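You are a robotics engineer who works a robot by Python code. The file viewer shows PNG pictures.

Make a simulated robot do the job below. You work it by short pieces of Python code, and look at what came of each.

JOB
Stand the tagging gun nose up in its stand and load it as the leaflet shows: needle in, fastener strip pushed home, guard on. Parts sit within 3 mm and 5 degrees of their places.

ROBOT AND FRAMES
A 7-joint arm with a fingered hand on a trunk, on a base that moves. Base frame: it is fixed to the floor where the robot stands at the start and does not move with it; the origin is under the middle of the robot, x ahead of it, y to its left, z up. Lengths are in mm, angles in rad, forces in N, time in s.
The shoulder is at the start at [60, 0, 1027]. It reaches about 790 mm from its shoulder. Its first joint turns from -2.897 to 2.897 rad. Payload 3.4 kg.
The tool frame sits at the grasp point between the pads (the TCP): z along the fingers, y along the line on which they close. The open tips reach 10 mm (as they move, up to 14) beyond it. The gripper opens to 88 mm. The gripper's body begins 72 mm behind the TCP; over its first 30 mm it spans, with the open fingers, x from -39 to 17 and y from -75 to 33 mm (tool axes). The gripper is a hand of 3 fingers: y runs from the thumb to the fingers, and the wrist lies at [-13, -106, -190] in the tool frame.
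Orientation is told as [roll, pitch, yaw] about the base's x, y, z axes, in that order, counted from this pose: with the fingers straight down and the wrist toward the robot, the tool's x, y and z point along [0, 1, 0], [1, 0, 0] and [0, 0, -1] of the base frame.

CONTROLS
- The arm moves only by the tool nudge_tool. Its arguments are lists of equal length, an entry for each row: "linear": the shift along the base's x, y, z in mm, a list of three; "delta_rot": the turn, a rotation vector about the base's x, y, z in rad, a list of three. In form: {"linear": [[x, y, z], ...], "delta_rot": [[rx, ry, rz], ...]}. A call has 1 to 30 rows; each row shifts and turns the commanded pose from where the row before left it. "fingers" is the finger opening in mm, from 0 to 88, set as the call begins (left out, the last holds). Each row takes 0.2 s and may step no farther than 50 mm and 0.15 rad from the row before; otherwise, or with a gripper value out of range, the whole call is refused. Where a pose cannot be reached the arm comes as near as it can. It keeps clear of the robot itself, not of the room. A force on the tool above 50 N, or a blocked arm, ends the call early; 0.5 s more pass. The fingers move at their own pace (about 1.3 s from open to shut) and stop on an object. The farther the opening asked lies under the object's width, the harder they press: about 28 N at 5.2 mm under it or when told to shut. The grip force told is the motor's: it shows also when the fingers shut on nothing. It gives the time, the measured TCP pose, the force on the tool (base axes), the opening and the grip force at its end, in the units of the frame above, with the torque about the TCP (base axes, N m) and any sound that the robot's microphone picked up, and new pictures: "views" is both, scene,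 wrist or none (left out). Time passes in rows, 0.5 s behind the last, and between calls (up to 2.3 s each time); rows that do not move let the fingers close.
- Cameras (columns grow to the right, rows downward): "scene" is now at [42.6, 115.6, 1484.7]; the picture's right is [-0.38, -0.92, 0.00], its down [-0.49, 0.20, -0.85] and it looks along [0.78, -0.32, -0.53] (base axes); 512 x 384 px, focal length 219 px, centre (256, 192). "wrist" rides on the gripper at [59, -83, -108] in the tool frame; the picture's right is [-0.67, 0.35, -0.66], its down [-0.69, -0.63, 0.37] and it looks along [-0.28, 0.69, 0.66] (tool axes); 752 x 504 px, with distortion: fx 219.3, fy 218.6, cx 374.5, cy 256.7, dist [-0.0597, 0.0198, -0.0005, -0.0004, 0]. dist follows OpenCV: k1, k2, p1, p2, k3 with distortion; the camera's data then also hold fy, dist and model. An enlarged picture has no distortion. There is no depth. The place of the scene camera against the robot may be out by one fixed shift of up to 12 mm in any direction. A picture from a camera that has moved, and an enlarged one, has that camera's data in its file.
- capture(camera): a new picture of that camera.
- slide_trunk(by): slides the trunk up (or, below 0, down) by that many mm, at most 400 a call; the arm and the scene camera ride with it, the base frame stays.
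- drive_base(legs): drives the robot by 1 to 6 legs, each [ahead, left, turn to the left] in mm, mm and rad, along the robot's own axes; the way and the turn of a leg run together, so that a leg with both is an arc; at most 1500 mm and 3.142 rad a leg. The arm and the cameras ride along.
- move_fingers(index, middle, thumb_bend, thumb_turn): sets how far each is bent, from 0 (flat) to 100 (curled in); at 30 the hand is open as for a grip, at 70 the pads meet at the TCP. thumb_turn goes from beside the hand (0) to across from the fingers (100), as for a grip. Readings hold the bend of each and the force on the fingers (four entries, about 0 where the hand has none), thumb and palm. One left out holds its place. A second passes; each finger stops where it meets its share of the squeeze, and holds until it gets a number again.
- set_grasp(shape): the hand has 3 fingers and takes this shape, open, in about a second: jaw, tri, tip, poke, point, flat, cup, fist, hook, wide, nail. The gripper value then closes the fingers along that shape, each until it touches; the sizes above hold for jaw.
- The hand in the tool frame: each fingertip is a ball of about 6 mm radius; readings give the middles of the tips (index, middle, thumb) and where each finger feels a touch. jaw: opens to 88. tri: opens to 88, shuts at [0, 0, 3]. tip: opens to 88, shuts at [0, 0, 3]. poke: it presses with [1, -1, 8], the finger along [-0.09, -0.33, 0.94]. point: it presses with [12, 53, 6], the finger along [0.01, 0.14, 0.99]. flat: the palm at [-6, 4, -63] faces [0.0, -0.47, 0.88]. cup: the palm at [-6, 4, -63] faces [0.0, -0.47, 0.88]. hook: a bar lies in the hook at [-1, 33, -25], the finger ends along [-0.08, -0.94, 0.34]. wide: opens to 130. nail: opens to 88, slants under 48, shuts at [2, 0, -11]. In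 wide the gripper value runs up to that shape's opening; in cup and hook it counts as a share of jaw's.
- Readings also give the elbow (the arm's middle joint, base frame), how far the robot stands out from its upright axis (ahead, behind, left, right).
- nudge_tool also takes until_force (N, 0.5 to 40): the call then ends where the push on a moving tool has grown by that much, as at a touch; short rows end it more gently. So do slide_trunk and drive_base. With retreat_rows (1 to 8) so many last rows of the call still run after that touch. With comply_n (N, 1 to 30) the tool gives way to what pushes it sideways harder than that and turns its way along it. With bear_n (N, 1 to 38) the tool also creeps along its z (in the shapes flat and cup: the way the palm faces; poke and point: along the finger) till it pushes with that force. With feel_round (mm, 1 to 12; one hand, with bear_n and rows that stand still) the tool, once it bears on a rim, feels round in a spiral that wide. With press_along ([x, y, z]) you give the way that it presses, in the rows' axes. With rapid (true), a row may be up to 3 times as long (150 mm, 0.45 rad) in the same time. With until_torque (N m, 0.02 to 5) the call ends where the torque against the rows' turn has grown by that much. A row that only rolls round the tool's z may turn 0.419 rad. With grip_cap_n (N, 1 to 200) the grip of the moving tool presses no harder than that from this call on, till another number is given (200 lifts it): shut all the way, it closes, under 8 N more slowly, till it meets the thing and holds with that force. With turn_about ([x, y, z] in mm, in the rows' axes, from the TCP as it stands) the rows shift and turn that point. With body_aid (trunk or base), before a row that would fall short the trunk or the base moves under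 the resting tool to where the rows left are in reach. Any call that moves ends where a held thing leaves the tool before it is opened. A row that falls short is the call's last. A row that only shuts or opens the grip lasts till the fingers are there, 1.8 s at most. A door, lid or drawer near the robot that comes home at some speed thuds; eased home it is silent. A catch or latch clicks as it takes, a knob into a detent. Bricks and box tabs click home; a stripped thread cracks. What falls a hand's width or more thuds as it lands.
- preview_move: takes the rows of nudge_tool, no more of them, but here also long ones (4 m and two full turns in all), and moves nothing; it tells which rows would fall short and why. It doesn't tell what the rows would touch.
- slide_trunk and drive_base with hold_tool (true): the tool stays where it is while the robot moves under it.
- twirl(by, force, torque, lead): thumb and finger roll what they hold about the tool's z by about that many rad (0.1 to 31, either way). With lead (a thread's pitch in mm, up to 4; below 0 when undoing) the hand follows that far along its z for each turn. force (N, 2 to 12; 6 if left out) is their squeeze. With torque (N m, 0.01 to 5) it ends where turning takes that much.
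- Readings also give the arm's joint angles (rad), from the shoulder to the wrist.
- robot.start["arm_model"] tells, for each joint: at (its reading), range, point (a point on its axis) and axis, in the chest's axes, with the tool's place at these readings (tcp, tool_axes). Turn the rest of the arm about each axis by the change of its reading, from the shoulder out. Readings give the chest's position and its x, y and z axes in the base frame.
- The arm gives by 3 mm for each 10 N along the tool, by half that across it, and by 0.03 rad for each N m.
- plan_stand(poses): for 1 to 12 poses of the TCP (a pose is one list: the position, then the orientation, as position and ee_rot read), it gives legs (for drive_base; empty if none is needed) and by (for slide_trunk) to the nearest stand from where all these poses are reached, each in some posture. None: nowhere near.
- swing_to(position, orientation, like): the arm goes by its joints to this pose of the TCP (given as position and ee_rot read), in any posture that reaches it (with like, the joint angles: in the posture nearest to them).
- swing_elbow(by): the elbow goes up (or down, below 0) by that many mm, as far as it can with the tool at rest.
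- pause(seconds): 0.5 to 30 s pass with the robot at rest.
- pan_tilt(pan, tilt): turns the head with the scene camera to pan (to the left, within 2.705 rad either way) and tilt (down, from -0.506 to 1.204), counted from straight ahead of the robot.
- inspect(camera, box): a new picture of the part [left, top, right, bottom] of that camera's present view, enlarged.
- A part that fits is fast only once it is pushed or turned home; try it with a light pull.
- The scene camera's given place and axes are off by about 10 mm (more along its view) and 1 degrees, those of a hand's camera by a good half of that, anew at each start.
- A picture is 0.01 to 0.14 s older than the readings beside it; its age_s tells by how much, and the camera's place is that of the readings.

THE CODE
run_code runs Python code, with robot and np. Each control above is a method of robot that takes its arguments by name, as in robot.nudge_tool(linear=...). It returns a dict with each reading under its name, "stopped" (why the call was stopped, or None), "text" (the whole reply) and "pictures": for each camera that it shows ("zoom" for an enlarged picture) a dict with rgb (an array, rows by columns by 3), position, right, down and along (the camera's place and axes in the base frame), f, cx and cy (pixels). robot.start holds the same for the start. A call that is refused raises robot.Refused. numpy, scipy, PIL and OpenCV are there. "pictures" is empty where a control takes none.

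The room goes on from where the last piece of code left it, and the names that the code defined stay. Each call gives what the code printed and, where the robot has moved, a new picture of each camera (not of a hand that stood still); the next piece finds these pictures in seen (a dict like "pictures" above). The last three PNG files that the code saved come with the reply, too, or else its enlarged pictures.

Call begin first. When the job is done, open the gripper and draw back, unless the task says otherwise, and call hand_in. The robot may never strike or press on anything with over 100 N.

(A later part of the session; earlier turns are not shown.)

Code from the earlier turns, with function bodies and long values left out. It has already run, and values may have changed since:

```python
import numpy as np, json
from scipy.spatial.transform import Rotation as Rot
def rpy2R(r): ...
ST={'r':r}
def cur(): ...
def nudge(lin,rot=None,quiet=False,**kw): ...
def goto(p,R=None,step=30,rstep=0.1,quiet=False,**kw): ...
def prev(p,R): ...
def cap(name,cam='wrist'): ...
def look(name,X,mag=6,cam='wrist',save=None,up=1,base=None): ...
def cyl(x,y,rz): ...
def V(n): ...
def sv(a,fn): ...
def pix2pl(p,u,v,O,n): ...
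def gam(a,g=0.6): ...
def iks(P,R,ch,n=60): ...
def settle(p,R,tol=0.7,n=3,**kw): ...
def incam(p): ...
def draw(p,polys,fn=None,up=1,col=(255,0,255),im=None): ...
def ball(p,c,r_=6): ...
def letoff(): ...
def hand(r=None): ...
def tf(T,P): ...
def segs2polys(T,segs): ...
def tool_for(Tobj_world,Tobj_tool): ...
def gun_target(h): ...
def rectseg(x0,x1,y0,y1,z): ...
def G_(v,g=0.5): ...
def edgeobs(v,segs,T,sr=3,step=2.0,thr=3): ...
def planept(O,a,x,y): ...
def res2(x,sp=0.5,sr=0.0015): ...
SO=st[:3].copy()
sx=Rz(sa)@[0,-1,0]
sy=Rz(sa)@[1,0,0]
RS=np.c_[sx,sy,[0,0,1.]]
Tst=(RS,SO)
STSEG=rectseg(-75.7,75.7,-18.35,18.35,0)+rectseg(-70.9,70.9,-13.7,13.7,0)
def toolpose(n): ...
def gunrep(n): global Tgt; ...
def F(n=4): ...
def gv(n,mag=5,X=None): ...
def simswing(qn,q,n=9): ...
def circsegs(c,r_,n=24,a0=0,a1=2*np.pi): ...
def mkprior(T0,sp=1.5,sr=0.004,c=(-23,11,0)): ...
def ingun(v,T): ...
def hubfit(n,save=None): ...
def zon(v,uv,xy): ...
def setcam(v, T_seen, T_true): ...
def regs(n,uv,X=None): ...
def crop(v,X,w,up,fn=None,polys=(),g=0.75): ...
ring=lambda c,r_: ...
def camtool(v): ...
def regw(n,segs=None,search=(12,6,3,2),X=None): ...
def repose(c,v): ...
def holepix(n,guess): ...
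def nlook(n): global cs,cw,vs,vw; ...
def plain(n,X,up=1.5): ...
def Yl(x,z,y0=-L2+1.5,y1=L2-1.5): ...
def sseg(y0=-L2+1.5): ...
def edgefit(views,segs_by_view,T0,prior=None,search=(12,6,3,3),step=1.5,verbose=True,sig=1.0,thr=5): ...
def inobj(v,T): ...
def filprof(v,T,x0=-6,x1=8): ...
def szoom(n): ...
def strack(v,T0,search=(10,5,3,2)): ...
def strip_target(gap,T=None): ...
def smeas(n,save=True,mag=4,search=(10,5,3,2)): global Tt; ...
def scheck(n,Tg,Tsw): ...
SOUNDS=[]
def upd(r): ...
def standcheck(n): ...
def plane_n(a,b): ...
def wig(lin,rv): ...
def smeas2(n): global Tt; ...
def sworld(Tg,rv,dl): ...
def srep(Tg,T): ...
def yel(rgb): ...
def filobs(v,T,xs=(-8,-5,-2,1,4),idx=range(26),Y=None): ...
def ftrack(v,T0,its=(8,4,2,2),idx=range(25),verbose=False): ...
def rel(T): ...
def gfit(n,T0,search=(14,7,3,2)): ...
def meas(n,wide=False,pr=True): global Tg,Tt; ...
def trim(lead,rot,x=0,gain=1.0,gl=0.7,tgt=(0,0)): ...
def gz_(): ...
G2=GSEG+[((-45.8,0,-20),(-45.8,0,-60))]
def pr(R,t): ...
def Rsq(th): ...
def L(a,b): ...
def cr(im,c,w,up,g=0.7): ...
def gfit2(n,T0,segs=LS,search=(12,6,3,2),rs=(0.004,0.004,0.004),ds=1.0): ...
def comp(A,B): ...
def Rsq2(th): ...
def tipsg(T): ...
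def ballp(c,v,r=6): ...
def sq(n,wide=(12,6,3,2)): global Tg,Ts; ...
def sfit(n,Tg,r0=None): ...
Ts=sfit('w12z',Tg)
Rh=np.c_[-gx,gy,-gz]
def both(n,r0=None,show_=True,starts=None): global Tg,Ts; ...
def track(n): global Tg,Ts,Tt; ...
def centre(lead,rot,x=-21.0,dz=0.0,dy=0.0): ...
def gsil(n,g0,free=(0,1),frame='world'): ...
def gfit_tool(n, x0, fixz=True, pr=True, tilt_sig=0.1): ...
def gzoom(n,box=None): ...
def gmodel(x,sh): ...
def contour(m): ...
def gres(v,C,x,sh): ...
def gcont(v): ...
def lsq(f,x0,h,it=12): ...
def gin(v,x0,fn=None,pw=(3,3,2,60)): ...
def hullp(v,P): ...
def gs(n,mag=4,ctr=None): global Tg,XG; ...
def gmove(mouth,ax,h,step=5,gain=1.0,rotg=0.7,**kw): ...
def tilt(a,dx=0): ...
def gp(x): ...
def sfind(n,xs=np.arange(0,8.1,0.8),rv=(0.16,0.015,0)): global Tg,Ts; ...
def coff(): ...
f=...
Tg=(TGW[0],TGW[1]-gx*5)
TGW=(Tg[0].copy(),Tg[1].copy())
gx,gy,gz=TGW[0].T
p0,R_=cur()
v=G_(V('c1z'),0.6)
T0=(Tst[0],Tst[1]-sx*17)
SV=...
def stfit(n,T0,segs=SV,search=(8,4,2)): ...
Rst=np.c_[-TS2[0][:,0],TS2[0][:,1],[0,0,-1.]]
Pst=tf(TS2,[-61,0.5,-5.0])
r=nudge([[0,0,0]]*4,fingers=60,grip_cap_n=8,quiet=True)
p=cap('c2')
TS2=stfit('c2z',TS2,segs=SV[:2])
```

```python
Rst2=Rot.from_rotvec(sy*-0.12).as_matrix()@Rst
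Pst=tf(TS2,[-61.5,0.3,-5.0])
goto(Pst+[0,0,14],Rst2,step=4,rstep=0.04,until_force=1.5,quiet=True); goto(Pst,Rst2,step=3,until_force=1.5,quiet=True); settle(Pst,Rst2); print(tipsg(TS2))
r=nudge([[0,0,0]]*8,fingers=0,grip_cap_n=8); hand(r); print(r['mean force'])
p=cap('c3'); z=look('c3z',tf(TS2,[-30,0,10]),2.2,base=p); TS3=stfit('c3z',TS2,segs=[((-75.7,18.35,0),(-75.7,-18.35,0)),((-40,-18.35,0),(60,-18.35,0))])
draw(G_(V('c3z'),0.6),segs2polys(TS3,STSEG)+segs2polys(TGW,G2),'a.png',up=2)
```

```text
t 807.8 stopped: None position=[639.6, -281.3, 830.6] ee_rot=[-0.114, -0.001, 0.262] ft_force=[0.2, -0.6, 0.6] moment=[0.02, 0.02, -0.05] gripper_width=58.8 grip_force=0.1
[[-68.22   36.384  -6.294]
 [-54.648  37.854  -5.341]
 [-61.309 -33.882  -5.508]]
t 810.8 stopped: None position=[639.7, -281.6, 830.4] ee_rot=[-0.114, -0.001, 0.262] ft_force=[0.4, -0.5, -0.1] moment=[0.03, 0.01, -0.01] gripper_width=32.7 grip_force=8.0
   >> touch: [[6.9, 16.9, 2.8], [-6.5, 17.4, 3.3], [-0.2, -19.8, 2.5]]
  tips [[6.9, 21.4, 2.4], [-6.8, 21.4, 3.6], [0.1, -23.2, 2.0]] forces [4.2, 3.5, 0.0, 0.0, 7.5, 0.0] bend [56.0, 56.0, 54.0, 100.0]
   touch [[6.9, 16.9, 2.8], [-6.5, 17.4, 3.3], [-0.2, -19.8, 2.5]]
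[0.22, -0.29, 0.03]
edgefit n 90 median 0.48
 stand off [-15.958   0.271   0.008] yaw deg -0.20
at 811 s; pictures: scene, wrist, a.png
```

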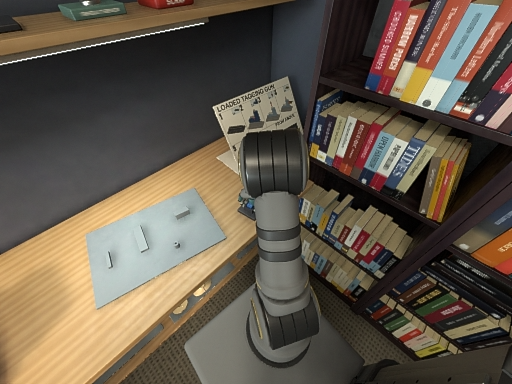

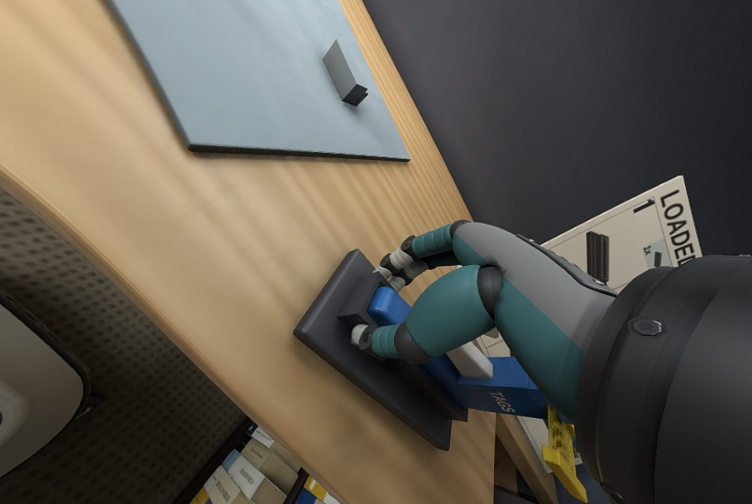

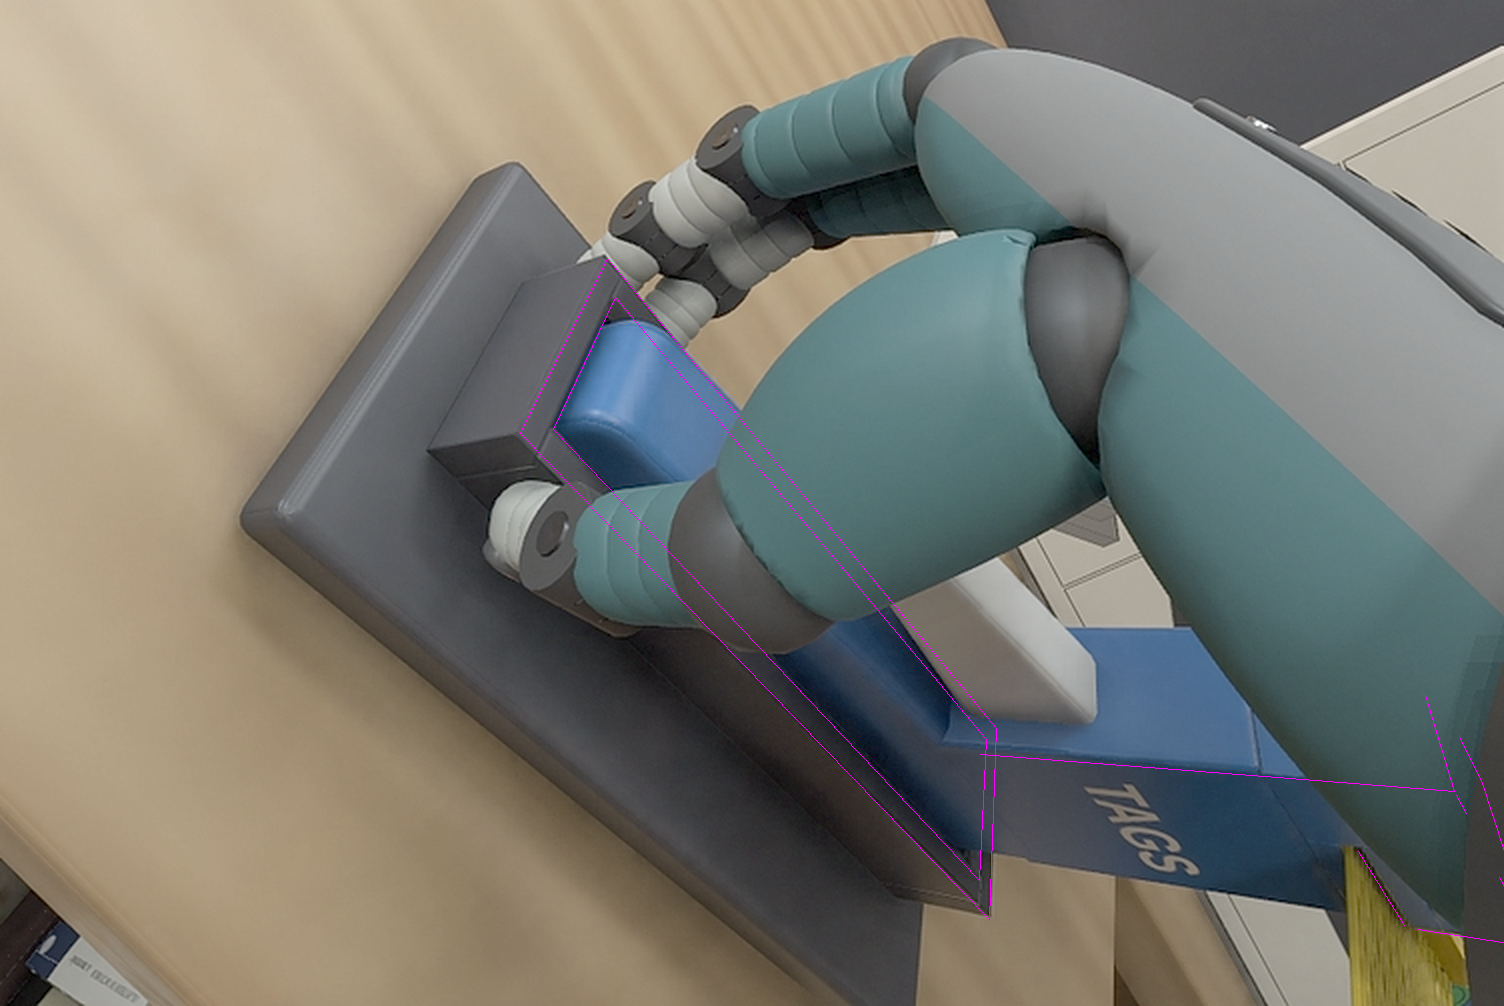

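```python
r=nudge([[0,0,0]]*4,fingers=0,grip_cap_n=200,quiet=True)
SV2=[((-75.7,18.35,0),(-75.7,-18.35,0)),((-25,-18.35,0),(60,-18.35,0)),((-75.7,-18.35,0),(-68,-18.35,0))]
tp,tR=toolpose('c3'); Tst_t=(tR.T@TS3[0],tR.T@(TS3[1]-tp))
def stm(n):
    global TS3,Tst_t
    p=cap(n); tp,tR=toolpose(n); z=look(n+'z',tf(TS3,[-30,0,10]),2.2,base=p)
    t=tR@Tst_t[1]+tp; t[2]=Tst[1][2]; TS3=stfit(n+'z',(TS3[0],t),segs=SV2,search=(16,8,4,2)); Tst_t=(tR.T@TS3[0],tR.T@(TS3[1]-tp))
    return (TS3[1]-Tst[1])@Tst[0]
for i in range(3):
    r=nudge([sx*0.6+[0,0,0.03]]*8+[[0,0,0]]*3,quiet=True); print(np.array(r['mean force'])@RS,r['finger forces'],r.get('touch')); o=stm('c4_%d'%i)
    if r['stopped'] or abs(np.array(r['mean force'])@sx)>20: break
```

```text
[-5.766 -2.115  1.05 ] [13.4, 12.9, 0.0, 0.0, 28.3, 0.0] [[7.9, 17.8, 2.2], [-7.7, 17.7, 2.4], [0.5, -19.9, 2.9]]
edgefit n 84 median 0.02
 stand off [-11.446  -0.24    0.002] yaw deg 0.39
[-11.348  -3.452   1.12 ] [13.1, 12.1, 0.0, 0.0, 28.7, 0.1] [[8.4, 17.1, 3.0], [-5.2, 17.8, 3.3], [2.7, -20.3, 2.8]]
edgefit n 85 median 0.05
 stand off [-10.443  -0.058  -0.002] yaw deg -0.20
[-12.905   0.11    0.76 ] [14.0, 13.6, 0.0, 0.0, 27.7, 0.0] [[9.3, 16.9, 3.3], [-6.5, 16.9, 3.4], [1.6, -19.9, 2.2]]
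edgefit n 85 median 0.18
 stand off [-5.174  0.771  0.   ] yaw deg -0.51
at 819 s; pictures: scene, wrist, a.png
```

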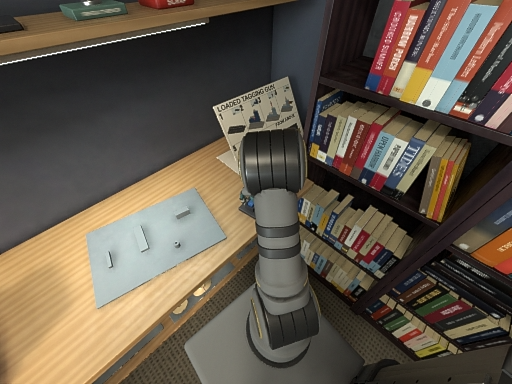

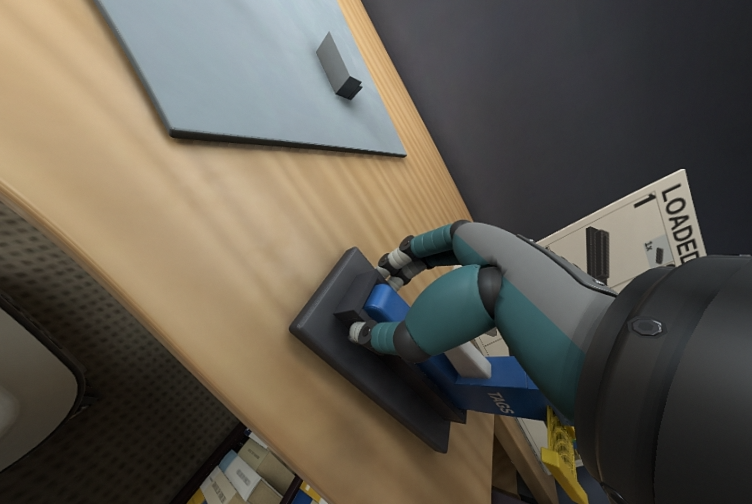

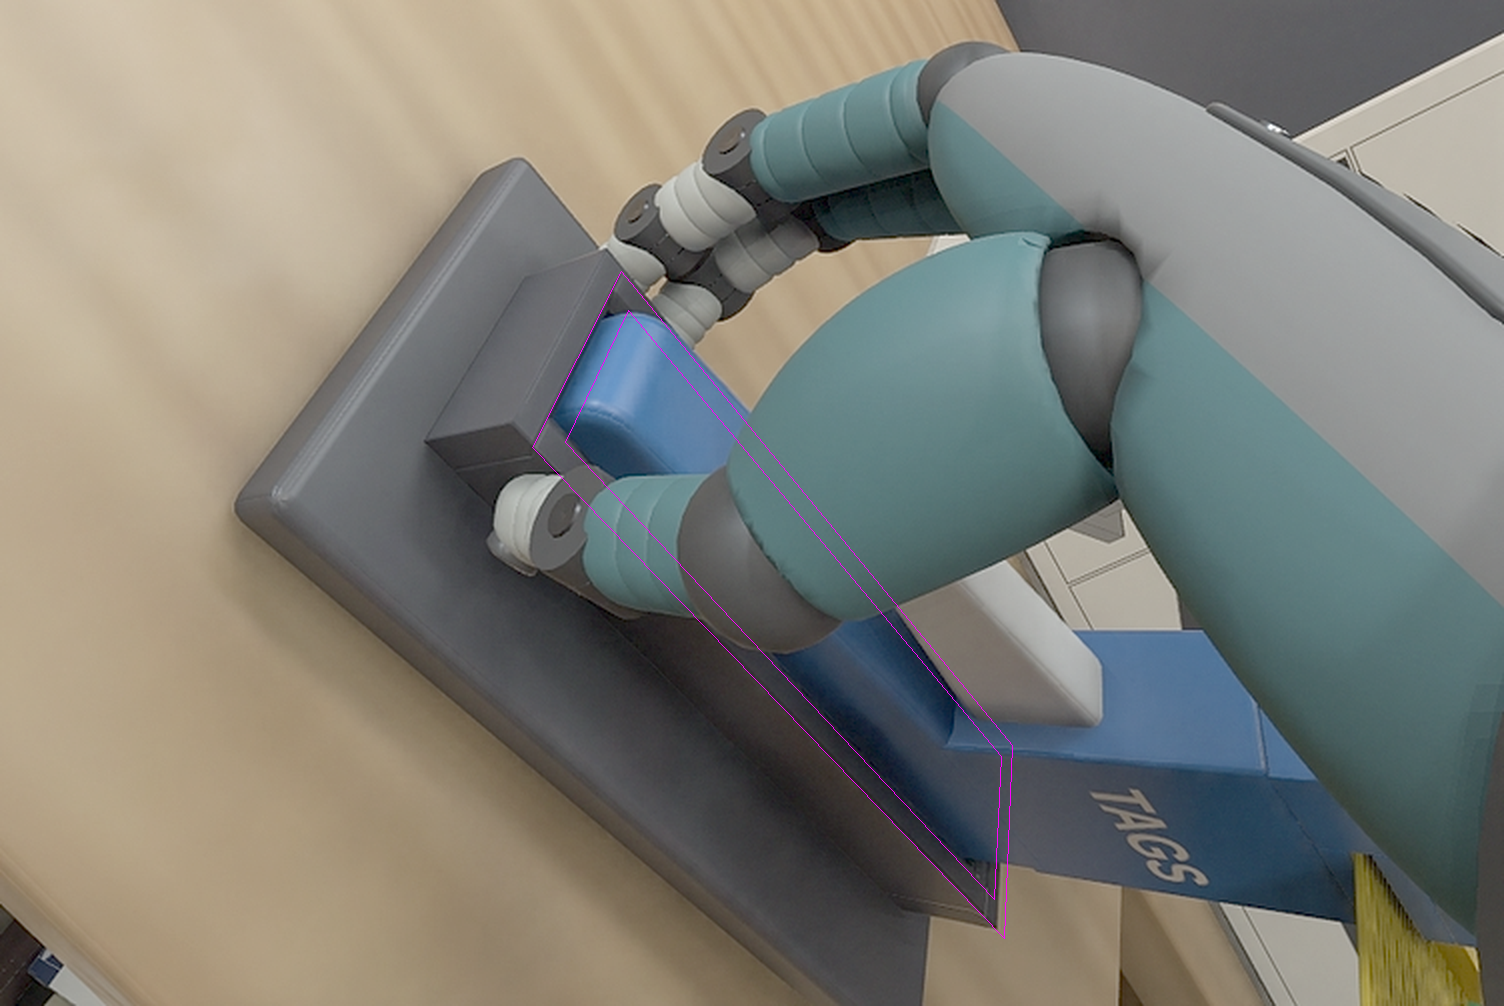

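```python
SV2=SV2+[((-70.9,13.7,0),(-70.9,-13.7,0)),((-75.7,-18.35,0),(-75.7,-18.35,-19))]
TS3=stfit('c4_2z',(TS3[0],TS3[1]-sx*4.8),segs=SV2,search=(3,2)); tp,tR=toolpose('c4_2'); Tst_t=(tR.T@TS3[0],tR.T@(TS3[1]-tp)); o=(TS3[1]-Tst[1])@Tst[0]
def stm(n):
    global TS3,Tst_t
    p=cap(n); tp,tR=toolpose(n); z=look(n+'z',tf(TS3,[-30,0,10]),2.2,base=p)
    t=tR@Tst_t[1]+tp; t[2]=Tst[1][2]; TS3=stfit(n+'z',(TS3[0],t),segs=SV2,search=(5,3,2)); Tst_t=(tR.T@TS3[0],tR.T@(TS3[1]-tp))
    return (TS3[1]-Tst[1])@Tst[0]
for i in range(4):
    d=min(4.5,-o[0]-0.2)
    if d<0.5: break
    r=nudge([sx*d/8]*8+[[0,0,0]]*3,quiet=True); print(np.array(r['mean force'])@RS); o=stm('c5_%d'%i)
    if r['stopped'] or abs(np.array(r['mean force'])@sx)>20: break
```

```text
edgefit n 115 median 0.36
 stand off [-9.859  0.947 -0.002] yaw deg -0.75
[-13.577  -0.52    1.83 ]
edgefit n 115 median 0.27
 stand off [-7.039  1.73  -0.002] yaw deg -0.76
[-11.397   1.089   0.37 ]
edgefit n 115 median 0.26
 stand off [-1.218  1.212 -0.002] yaw deg -0.52
[-11.066  -0.445   0.86 ]
edgefit n 115 median 0.27
 stand off [-0.118  0.712 -0.003] yaw deg -0.36
at 826 s; pictures: scene, wrist, a.png
```

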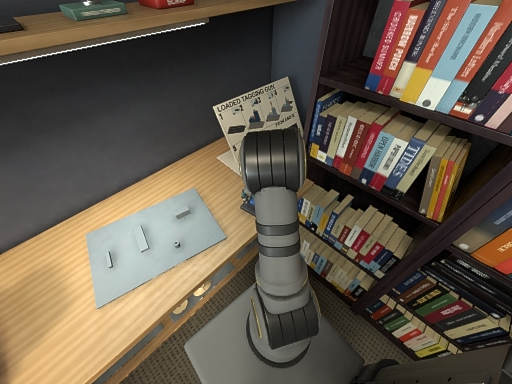

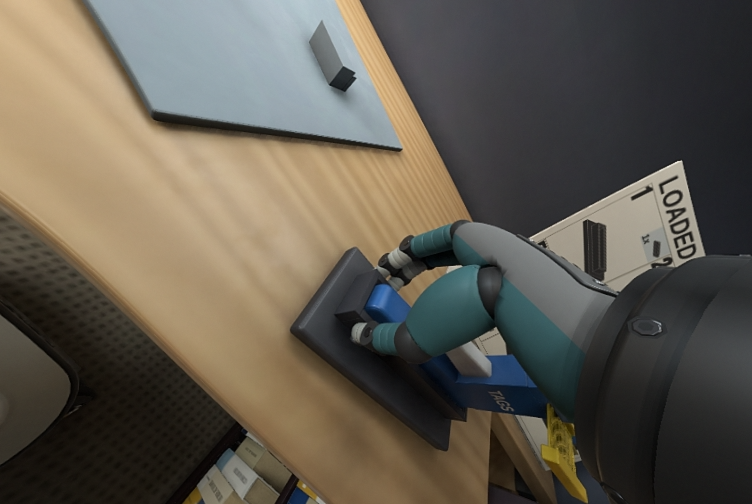

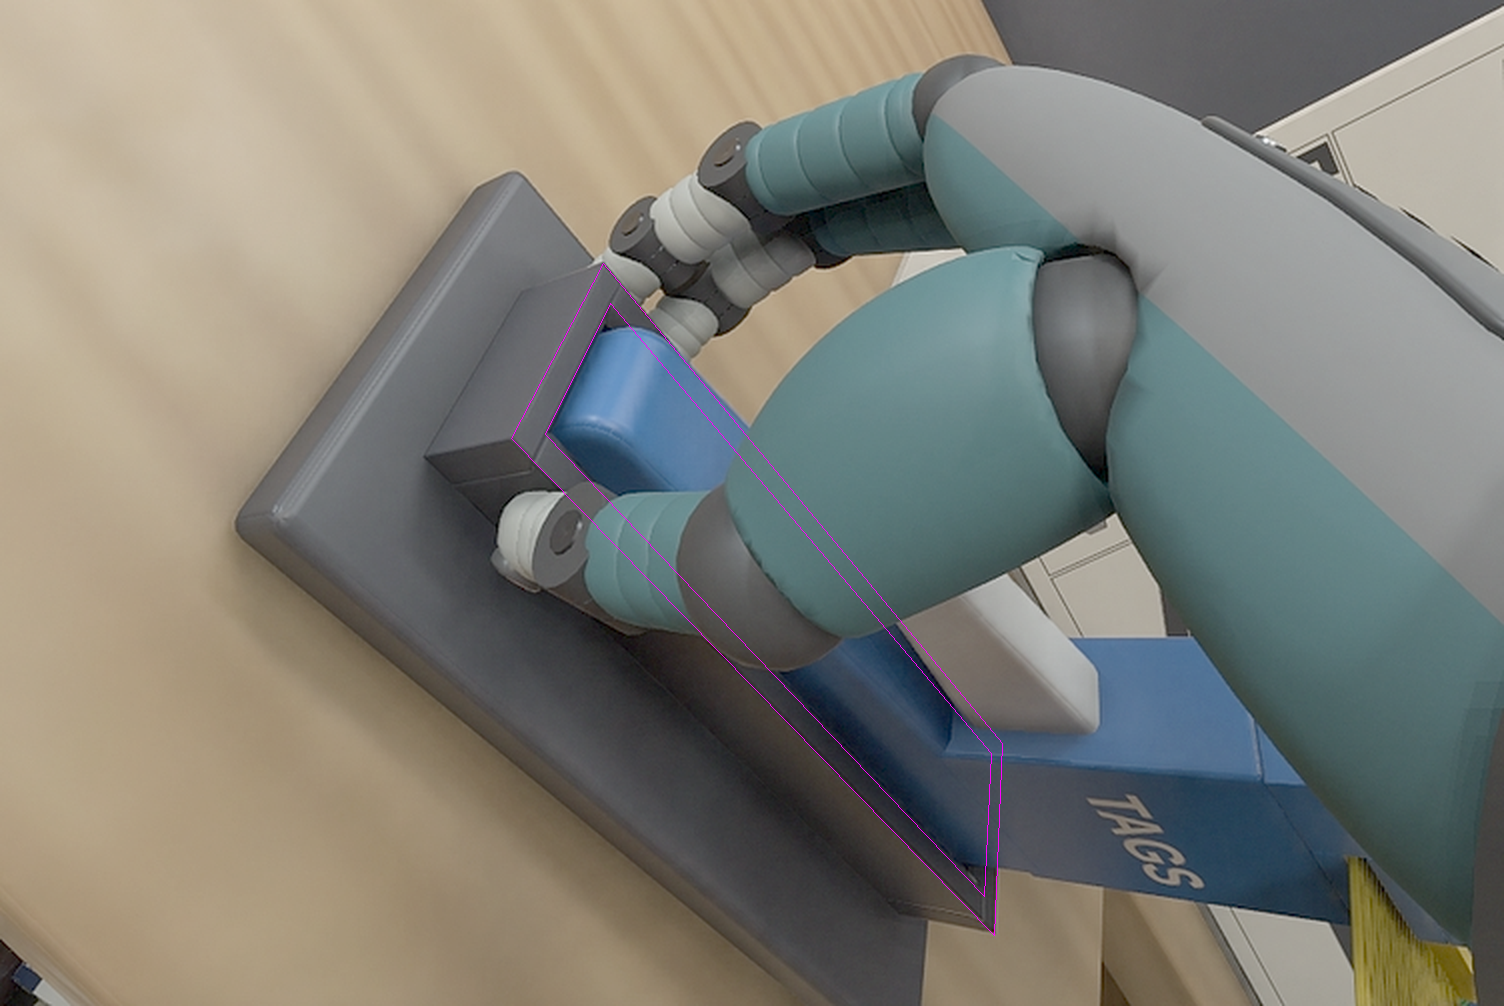

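```python
f=np.array(r['mean force'])@RS
for i in range(7):
    d=RS@np.clip(f*np.array([0.35,0.25,0.25]),-2.5,2.5)
    r=nudge([d/2]*2+[[0,0,0]]*3,quiet=True); f=np.array(r['mean force'])@RS; print(f.round(1))
    if np.linalg.norm(f)<2.0: break
r=nudge([[0,0,0]]*4,fingers=0,grip_cap_n=6,quiet=True)
r=nudge([[0,0,0]]*6,fingers=62); hand(r)
p0,R_=cur(); goto(p0-sx*8+[0,0,45],R_,step=6,until_force=2,quiet=True); goto(p0-sx*10+[0,0,190],Rh,step=20,quiet=True)
TGW=(TGW[0],TGW[1]+sx*16)
goto(tf(TGW,[-10,-15,110]),Rh,step=20)
p=cap('d1'); z=look('d1z',SO+sx*10,2.8,base=p); TS4=stfit('d1z',TS3,segs=[((-75.7,-18.35,0),(45,-18.35,0)),((-75.7,18.35,0),(-75.7,-18.35,0)),((-70.9,13.7,0),(-70.9,-13.7,0))],search=(4,3,2))
import shutil; shutil.copy('a.png','b.png')
Tg=TGW; lead,rot=sfind('d2',xs=(0,0.5,1,1.5,2,3)); print('gun in stand',(tf(Tg,[-23,11,0])-TS4[1])@TS4[0],np.degrees(Rot.from_matrix(TS4[0].T@Tg[0]).as_rotvec()))
```

```text
[-7.7  1.   0.4]
[-3.6  1.2  0.1]
[-0.6  0.4  0.2]
t 832.4 stopped: None position=[645.5, -298.9, 830.1] ee_rot=[-0.113, 0.0, 0.262] ft_force=[0.5, 0.1, 0.5] moment=[-0.02, -0.06, 0.02] gripper_width=61.3 grip_force=0.0
  tips [[8.0, 37.0, 3.3], [-7.1, 37.4, 2.8], [0.3, -38.3, 2.1]] forces [0.0, 0.0, 0.0, 0.1, 0.1, 0.1] bend [42.0, 42.0, 42.0, 99.0]
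t 839.2 stopped: None position=[646.5, -418.3, 1023.6] ee_rot=[-0.001, 0.008, 0.271] ft_force=[-0.4, 0.3, 0.3] moment=[-0.01, 0.01, -0.02] gripper_width=61.3 grip_force=0.0 joint angles=[0.597, 0.464, -0.511, 1.372, 0.88, 1.292, -1.543] elbow=[404.2, -185.4, 1245.6]
edgefit n 122 median 0.1
 stand off [-0.15   2.052 -0.003] yaw deg -0.00
edgefit n 171 median 0.27
 gun [0.069 1.682 0.341] [ 0.032 -0.508 -0.454] | lead [-26.485  -0.797   1.486] rot [3.774 3.009 0.85 ] [217, 217, 217, 217, 212, 211]
gun in stand [43.449 -0.586 82.448] [-0.787 -0.508 -0.249]
at 839 s; pictures: scene, wrist, b.png, a.png
```

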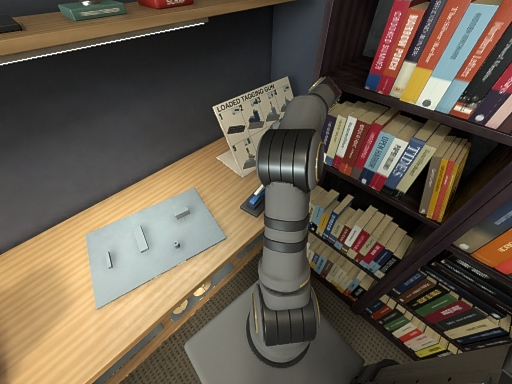

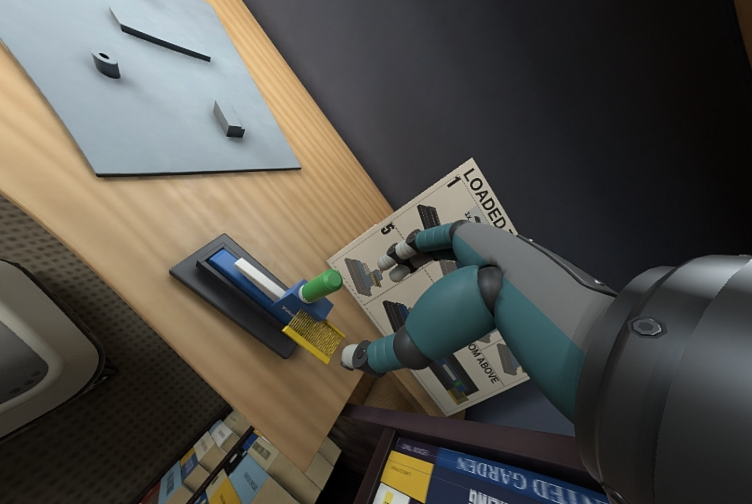

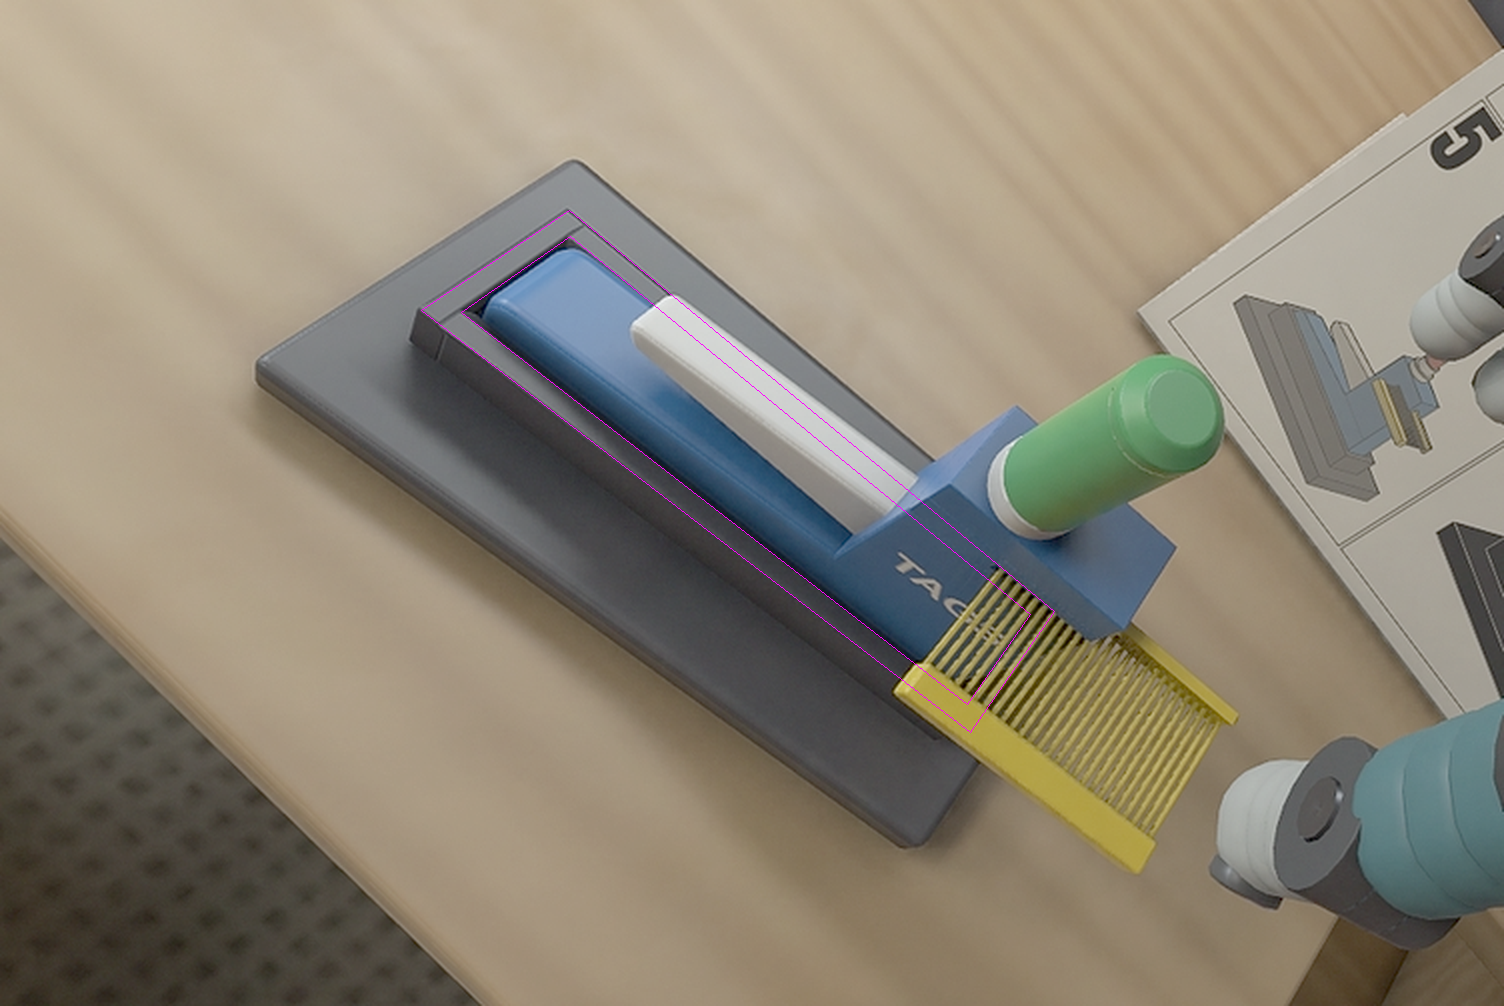

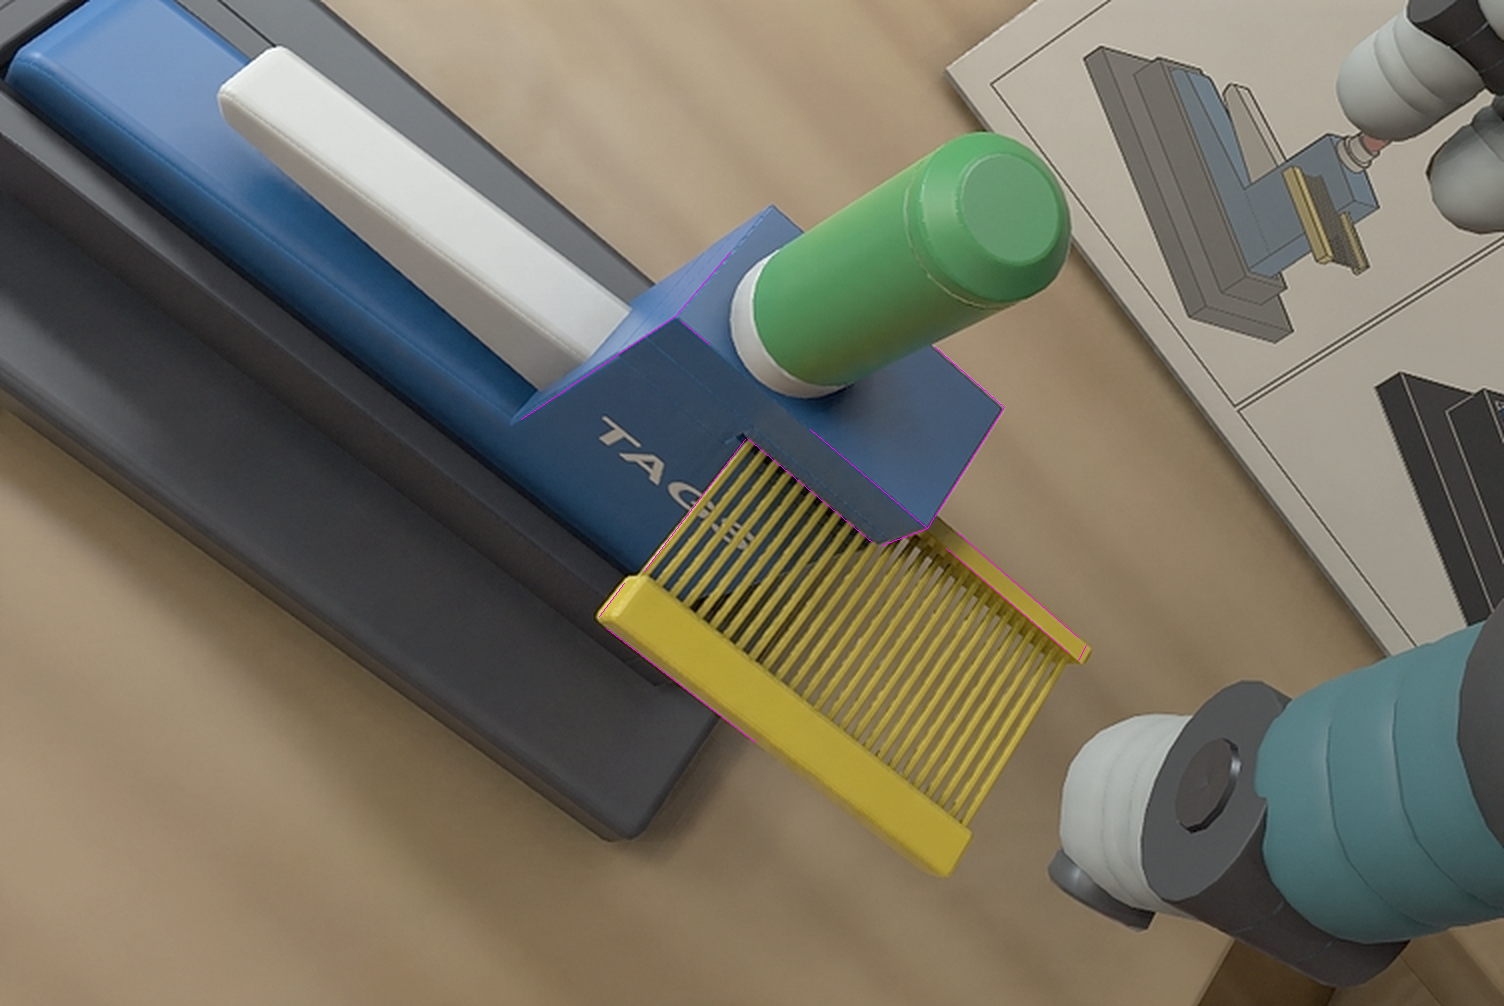

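```python
TGW=(Tg[0].copy(),Tg[1].copy()); gx,gy,gz=TGW[0].T
goto(tf(TGW,[32,-10,110]),Rh,step=20,quiet=True); goto(tf(TGW,[32,-10,15]),Rh,step=12,until_force=2)
lead,rot=sfind('d3',xs=(0,0.5,1,1.5,2,3)); print(coff())
```

```text
t 844.6 stopped: None position=[665.3, -456.2, 929.2] ee_rot=[-0.007, 0.001, 0.261] ft_force=[0.4, 0.5, -0.5] moment=[-0.01, 0.01, 0.0] gripper_width=61.3 grip_force=0.1 joint angles=[0.675, 0.721, -0.469, 1.304, 1.023, 1.18, -1.698] elbow=[438.4, -223.6, 1203.3]
edgefit n 171 median 0.24
 gun [-0.217 -0.986  0.462] [-0.069  0.433 -0.025] | lead [-25.908  -0.276   0.995] rot [10.255  1.188  0.402] [217, 217, 217, 202, 202, 202]
[-0.027  0.283 -2.719]
at 845 s; pictures: scene, wrist, a.png
```

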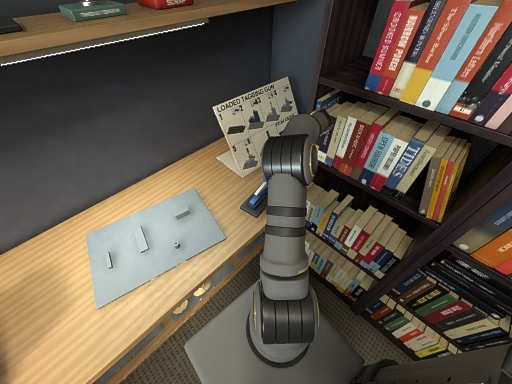

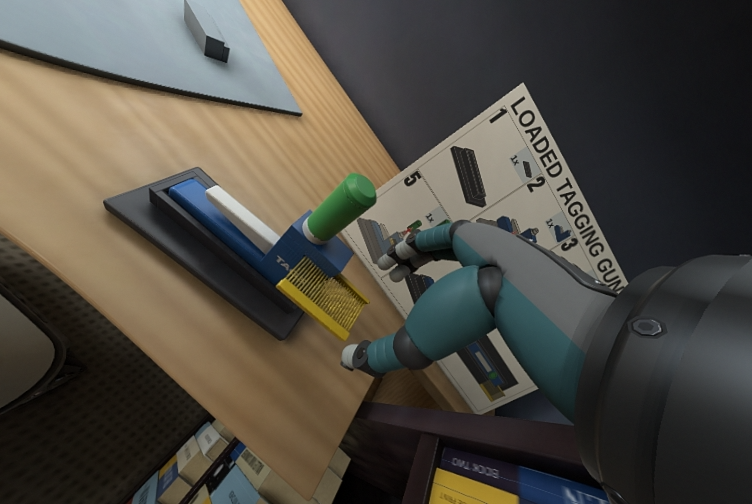

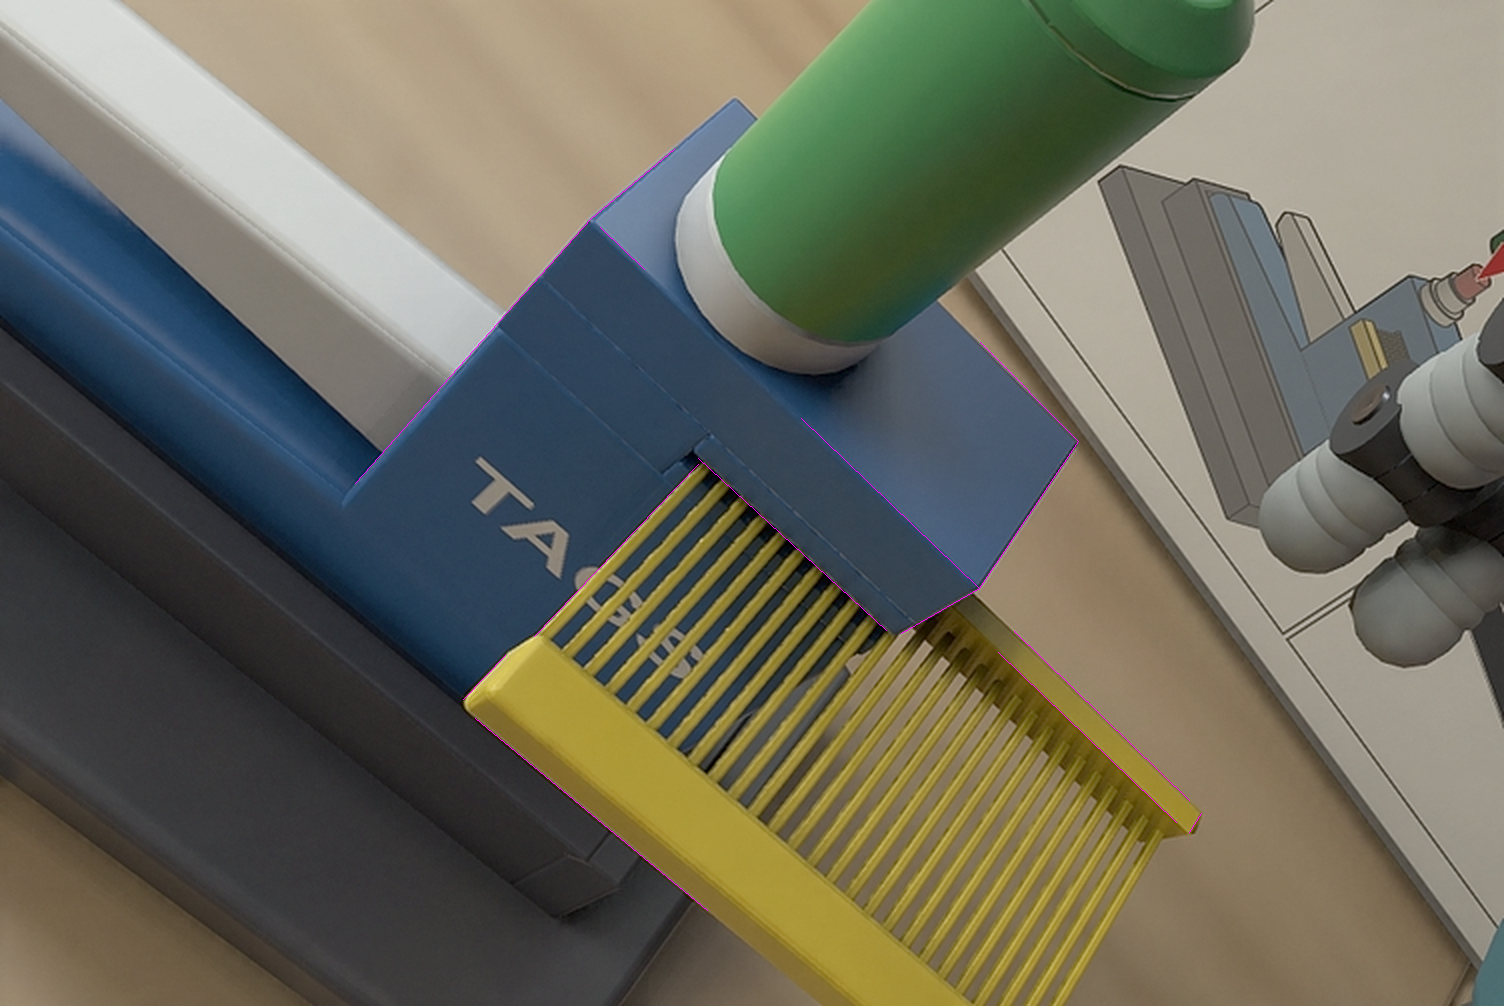

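```python
TGW=(Tg[0].copy(),Tg[1].copy()); gx,gy,gz=TGW[0].T
p0,R_=cur(); goto(p0+[0,0,100],Rh,step=20,quiet=True)
r=robot.set_grasp(shape='poke'); upd(r); r=nudge([[0,0,0]]*8,grip_cap_n=200,quiet=True); hand(r)
Rp=Rot.from_rotvec(gx*0.2).as_matrix()@Rh; print(Rp@[-0.09,-0.33,0.94]@TGW[0])
tipc=np.array(r['fingertips'][0]); TOPG=tf(TGW,[-32.05,10.95,7.3+47.1])
Pp=TOPG+[0,0,6+12]-Rp@tipc
goto(Pp+[0,0,30],Rp,step=15,quiet=True); goto(Pp,Rp,step=5,until_force=2,quiet=True); settle(Pp,Rp); hand()
p=cap('e1'); z=look('e1z',tf(TGW,[-25,8,20]),3.2,base=p); Tg=gfit2('e1z',TGW,segs=G2,search=(10,5,3,2),rs=(0.01,0.01,0.01),ds=0.5); print(tipsg(Tg)[0])
v=G_(V('e1z'),0.7); tp,tR=toolpose('e1')
draw(v,segs2polys(Tg,G2)+[tf(Tg,cyl(-32.05,10.95,[(7,54.4)])),ballp(tp+tR@np.array(ST['r']['fingertips'][0]),v)],'a.png',up=2)
```

```text
tips [[1.8, 0.0, 3.5], [-7.0, -2.5, -39.0], [6.0, -1.2, -34.8]] forces [0.1, 0.0, 0.0, 0.0, 0.1, 0.0] bend [71.0, 93.0, 100.0, 100.0]
[ 0.093 -0.128 -0.988]
t 854.7 stopped: None position=[668.7, -393.8, 991.7] ee_rot=[-0.003, -0.191, 0.26] ft_force=[1.0, -0.3, 0.0] moment=[-0.03, 0.02, -0.02] gripper_width=0.0 grip_force=0.1
  tips [[1.8, 0.0, 3.5], [-7.0, -2.5, -39.0], [6.0, -1.2, -34.8]] forces [0.0, 0.0, 0.1, 0.1, 0.0, 0.0] bend [71.0, 93.0, 100.0, 100.0]
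edgefit n 169 median 0.29
[-31.593  11.792  72.673]
at 855 s; pictures: scene, wrist, a.png
```

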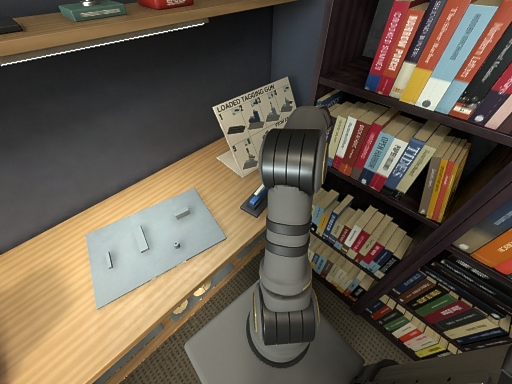

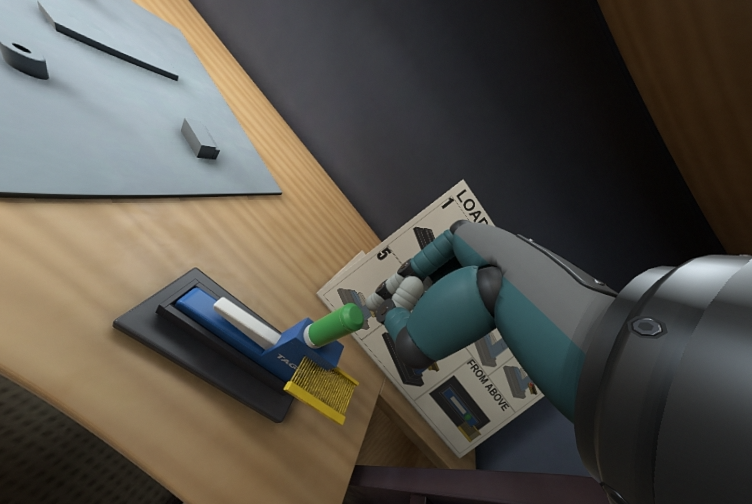

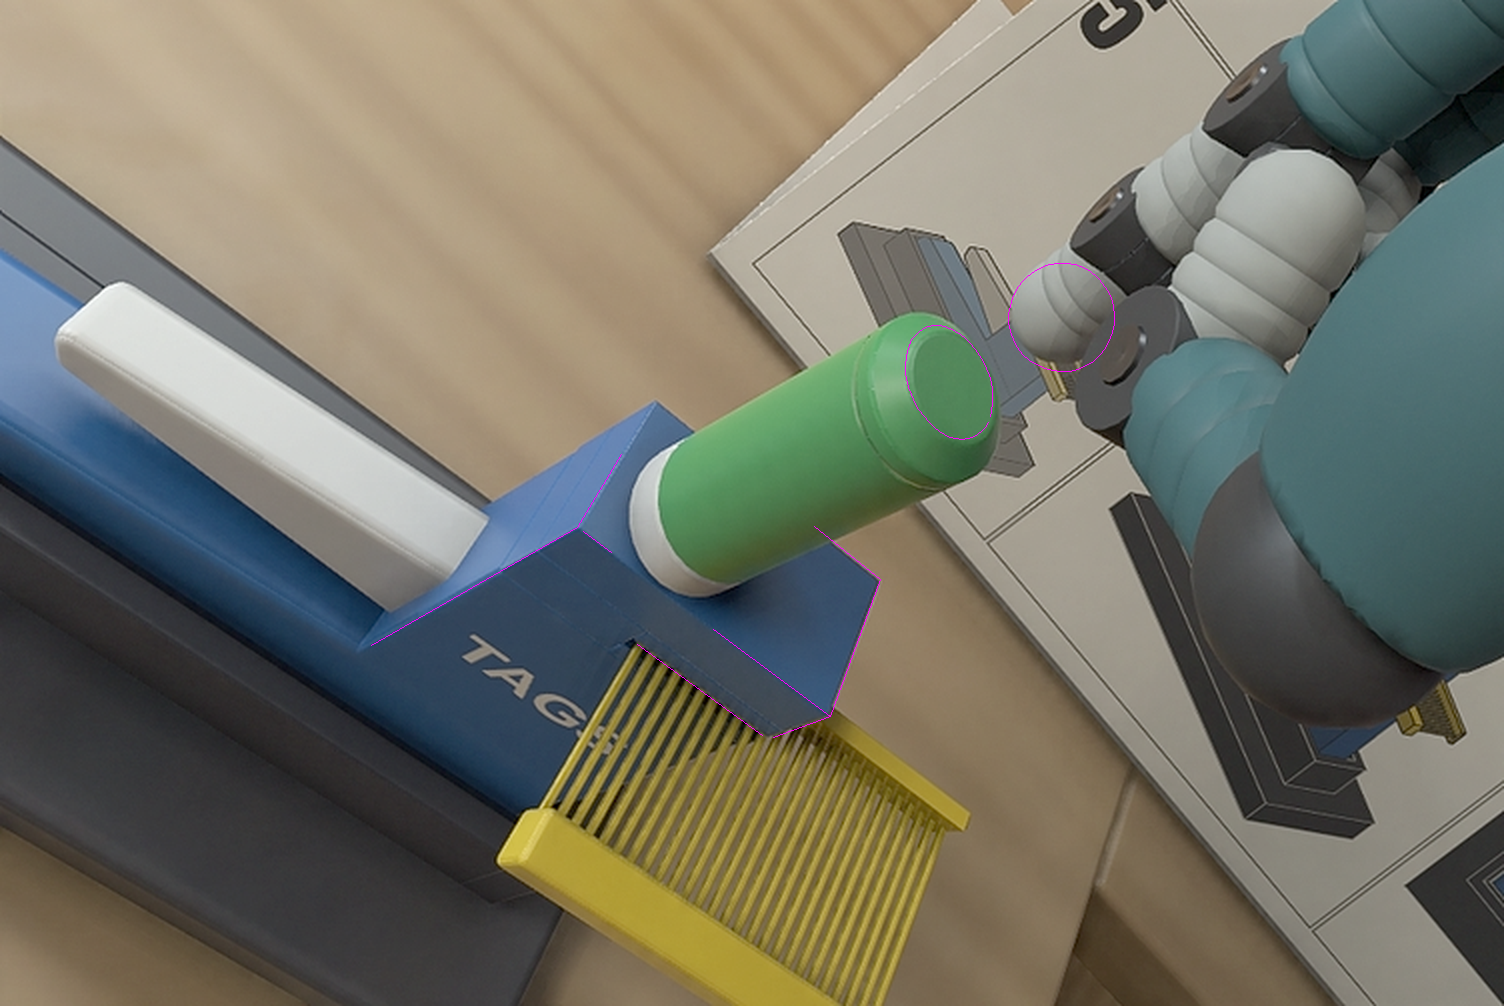

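```python
n0=len(SOUNDS)
r=nudge([[0,0,-1.2]-gy*0.08]*14,until_force=2); hand(r)
for i in range(9):
    r=nudge([[0,0,-0.5]]*2+[[0,0,0]]*3,quiet=True); f=np.array(r['mean force'])@TGW[0]
    p=cap('e2_%d'%i); z=look('e2_%dz'%i,tf(TGW,[-25,8,20]),3.2,base=p); Tg=gfit2('e2_%dz'%i,Tg,segs=G2,search=(10,5,3,2),rs=(0.02,0.02,0.02),ds=0.5)
    tl=np.degrees(Rot.from_matrix(TGW[0].T@Tg[0]).as_rotvec()); print(i,'F',f.round(1),'tip',tipsg(Tg)[0].round(1),'tilt',tl.round(1),r['bend'])
    if f[2]>17 or r['stopped'] or np.abs(tl[:2]).max()>1.8 or np.hypot(*f[:2])>3.5: break
print(SOUNDS)
```

```text
t 857.9 stopped: stopped in row 14: the force on the tool changed by as much as was asked; the commanded pose now lies on the row's line, as far along as the tool got position=[667.2, -391.4, 978.4] ee_rot=[-0.001, -0.19, 0.266] ft_force=[0.4, 0.0, 1.0] moment=[-0.03, 0.0, 0.0] gripper_width=0.0 grip_force=0.1
   >> touch: [[4.3, 3.0, 8.6], -, -]
  tips [[1.2, 1.1, 3.1], [-7.0, -2.5, -39.0], [6.0, -1.2, -34.8]] forces [1.1, 0.0, 0.1, 0.0, 0.0, 0.0] bend [71.0, 93.0, 100.0, 100.0]
   touch [[4.3, 3.0, 8.6], None, None]
edgefit n 169 median 0.27
0 F [ 0.2 -0.2  0.3] tip [-35.6  10.3  60.5] tilt [ 0.1 -0.   0.1] [71.0, 93.0, 100.0, 100.0]
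edgefit n 169 median 0.23
1 F [-0.7 -0.1  4.7] tip [-35.7  10.6  60.6] tilt [ 0.2 -0.   0.1] [71.0, 93.0, 100.0, 100.0]
edgefit n 169 median 0.22
2 F [0.9 0.  6.7] tip [-34.8  10.8  61. ] tilt [ 0.1 -0.1  0.1] [70.0, 93.0, 100.0, 100.0]
edgefit n 169 median 0.21
3 F [1.  0.4 9.3] tip [-35.1  10.6  60.4] tilt [ 0.3 -0.2 -0.2] [70.0, 93.0, 100.0, 100.0]
edgefit n 170 median 0.28
4 F [ 2.5 -0.5 11.1] tip [-33.9   9.5  61.1] tilt [-0.9 -0.3  0.1] [67.0, 93.0, 100.0, 100.0]
edgefit n 170 median 0.23
5 F [ 0.2 -0.7 13.3] tip [-34.5   9.3  61.3] tilt [-0.8 -0.1 -0.2] [68.0, 93.0, 100.0, 100.0]
edgefit n 170 median 0.18
6 F [ 0.4 -0.6 13.1] tip [-34.6   9.9  61.5] tilt [-0.6 -0.1 -0.3] [69.0, 93.0, 100.0, 100.0]
edgefit n 170 median 0.2
7 F [ 0.5 -0.8 13. ] tip [-34.6   9.5  61.5] tilt [-0.8 -0.2 -0.3] [68.0, 93.0, 100.0, 100.0]
edgefit n 170 median 0.21
8 F [-1.  -0.8 15.9] tip [-34.1   9.8  61.1] tilt [-0.7 -0.1 -0.1] [69.0, 93.0, 100.0, 100.0]
[(666.4, 'heard: snap')]
at 871 s; pictures: scene, wrist, 1617_zoom.png, 1620_zoom.png, 1623_zoom.png
```

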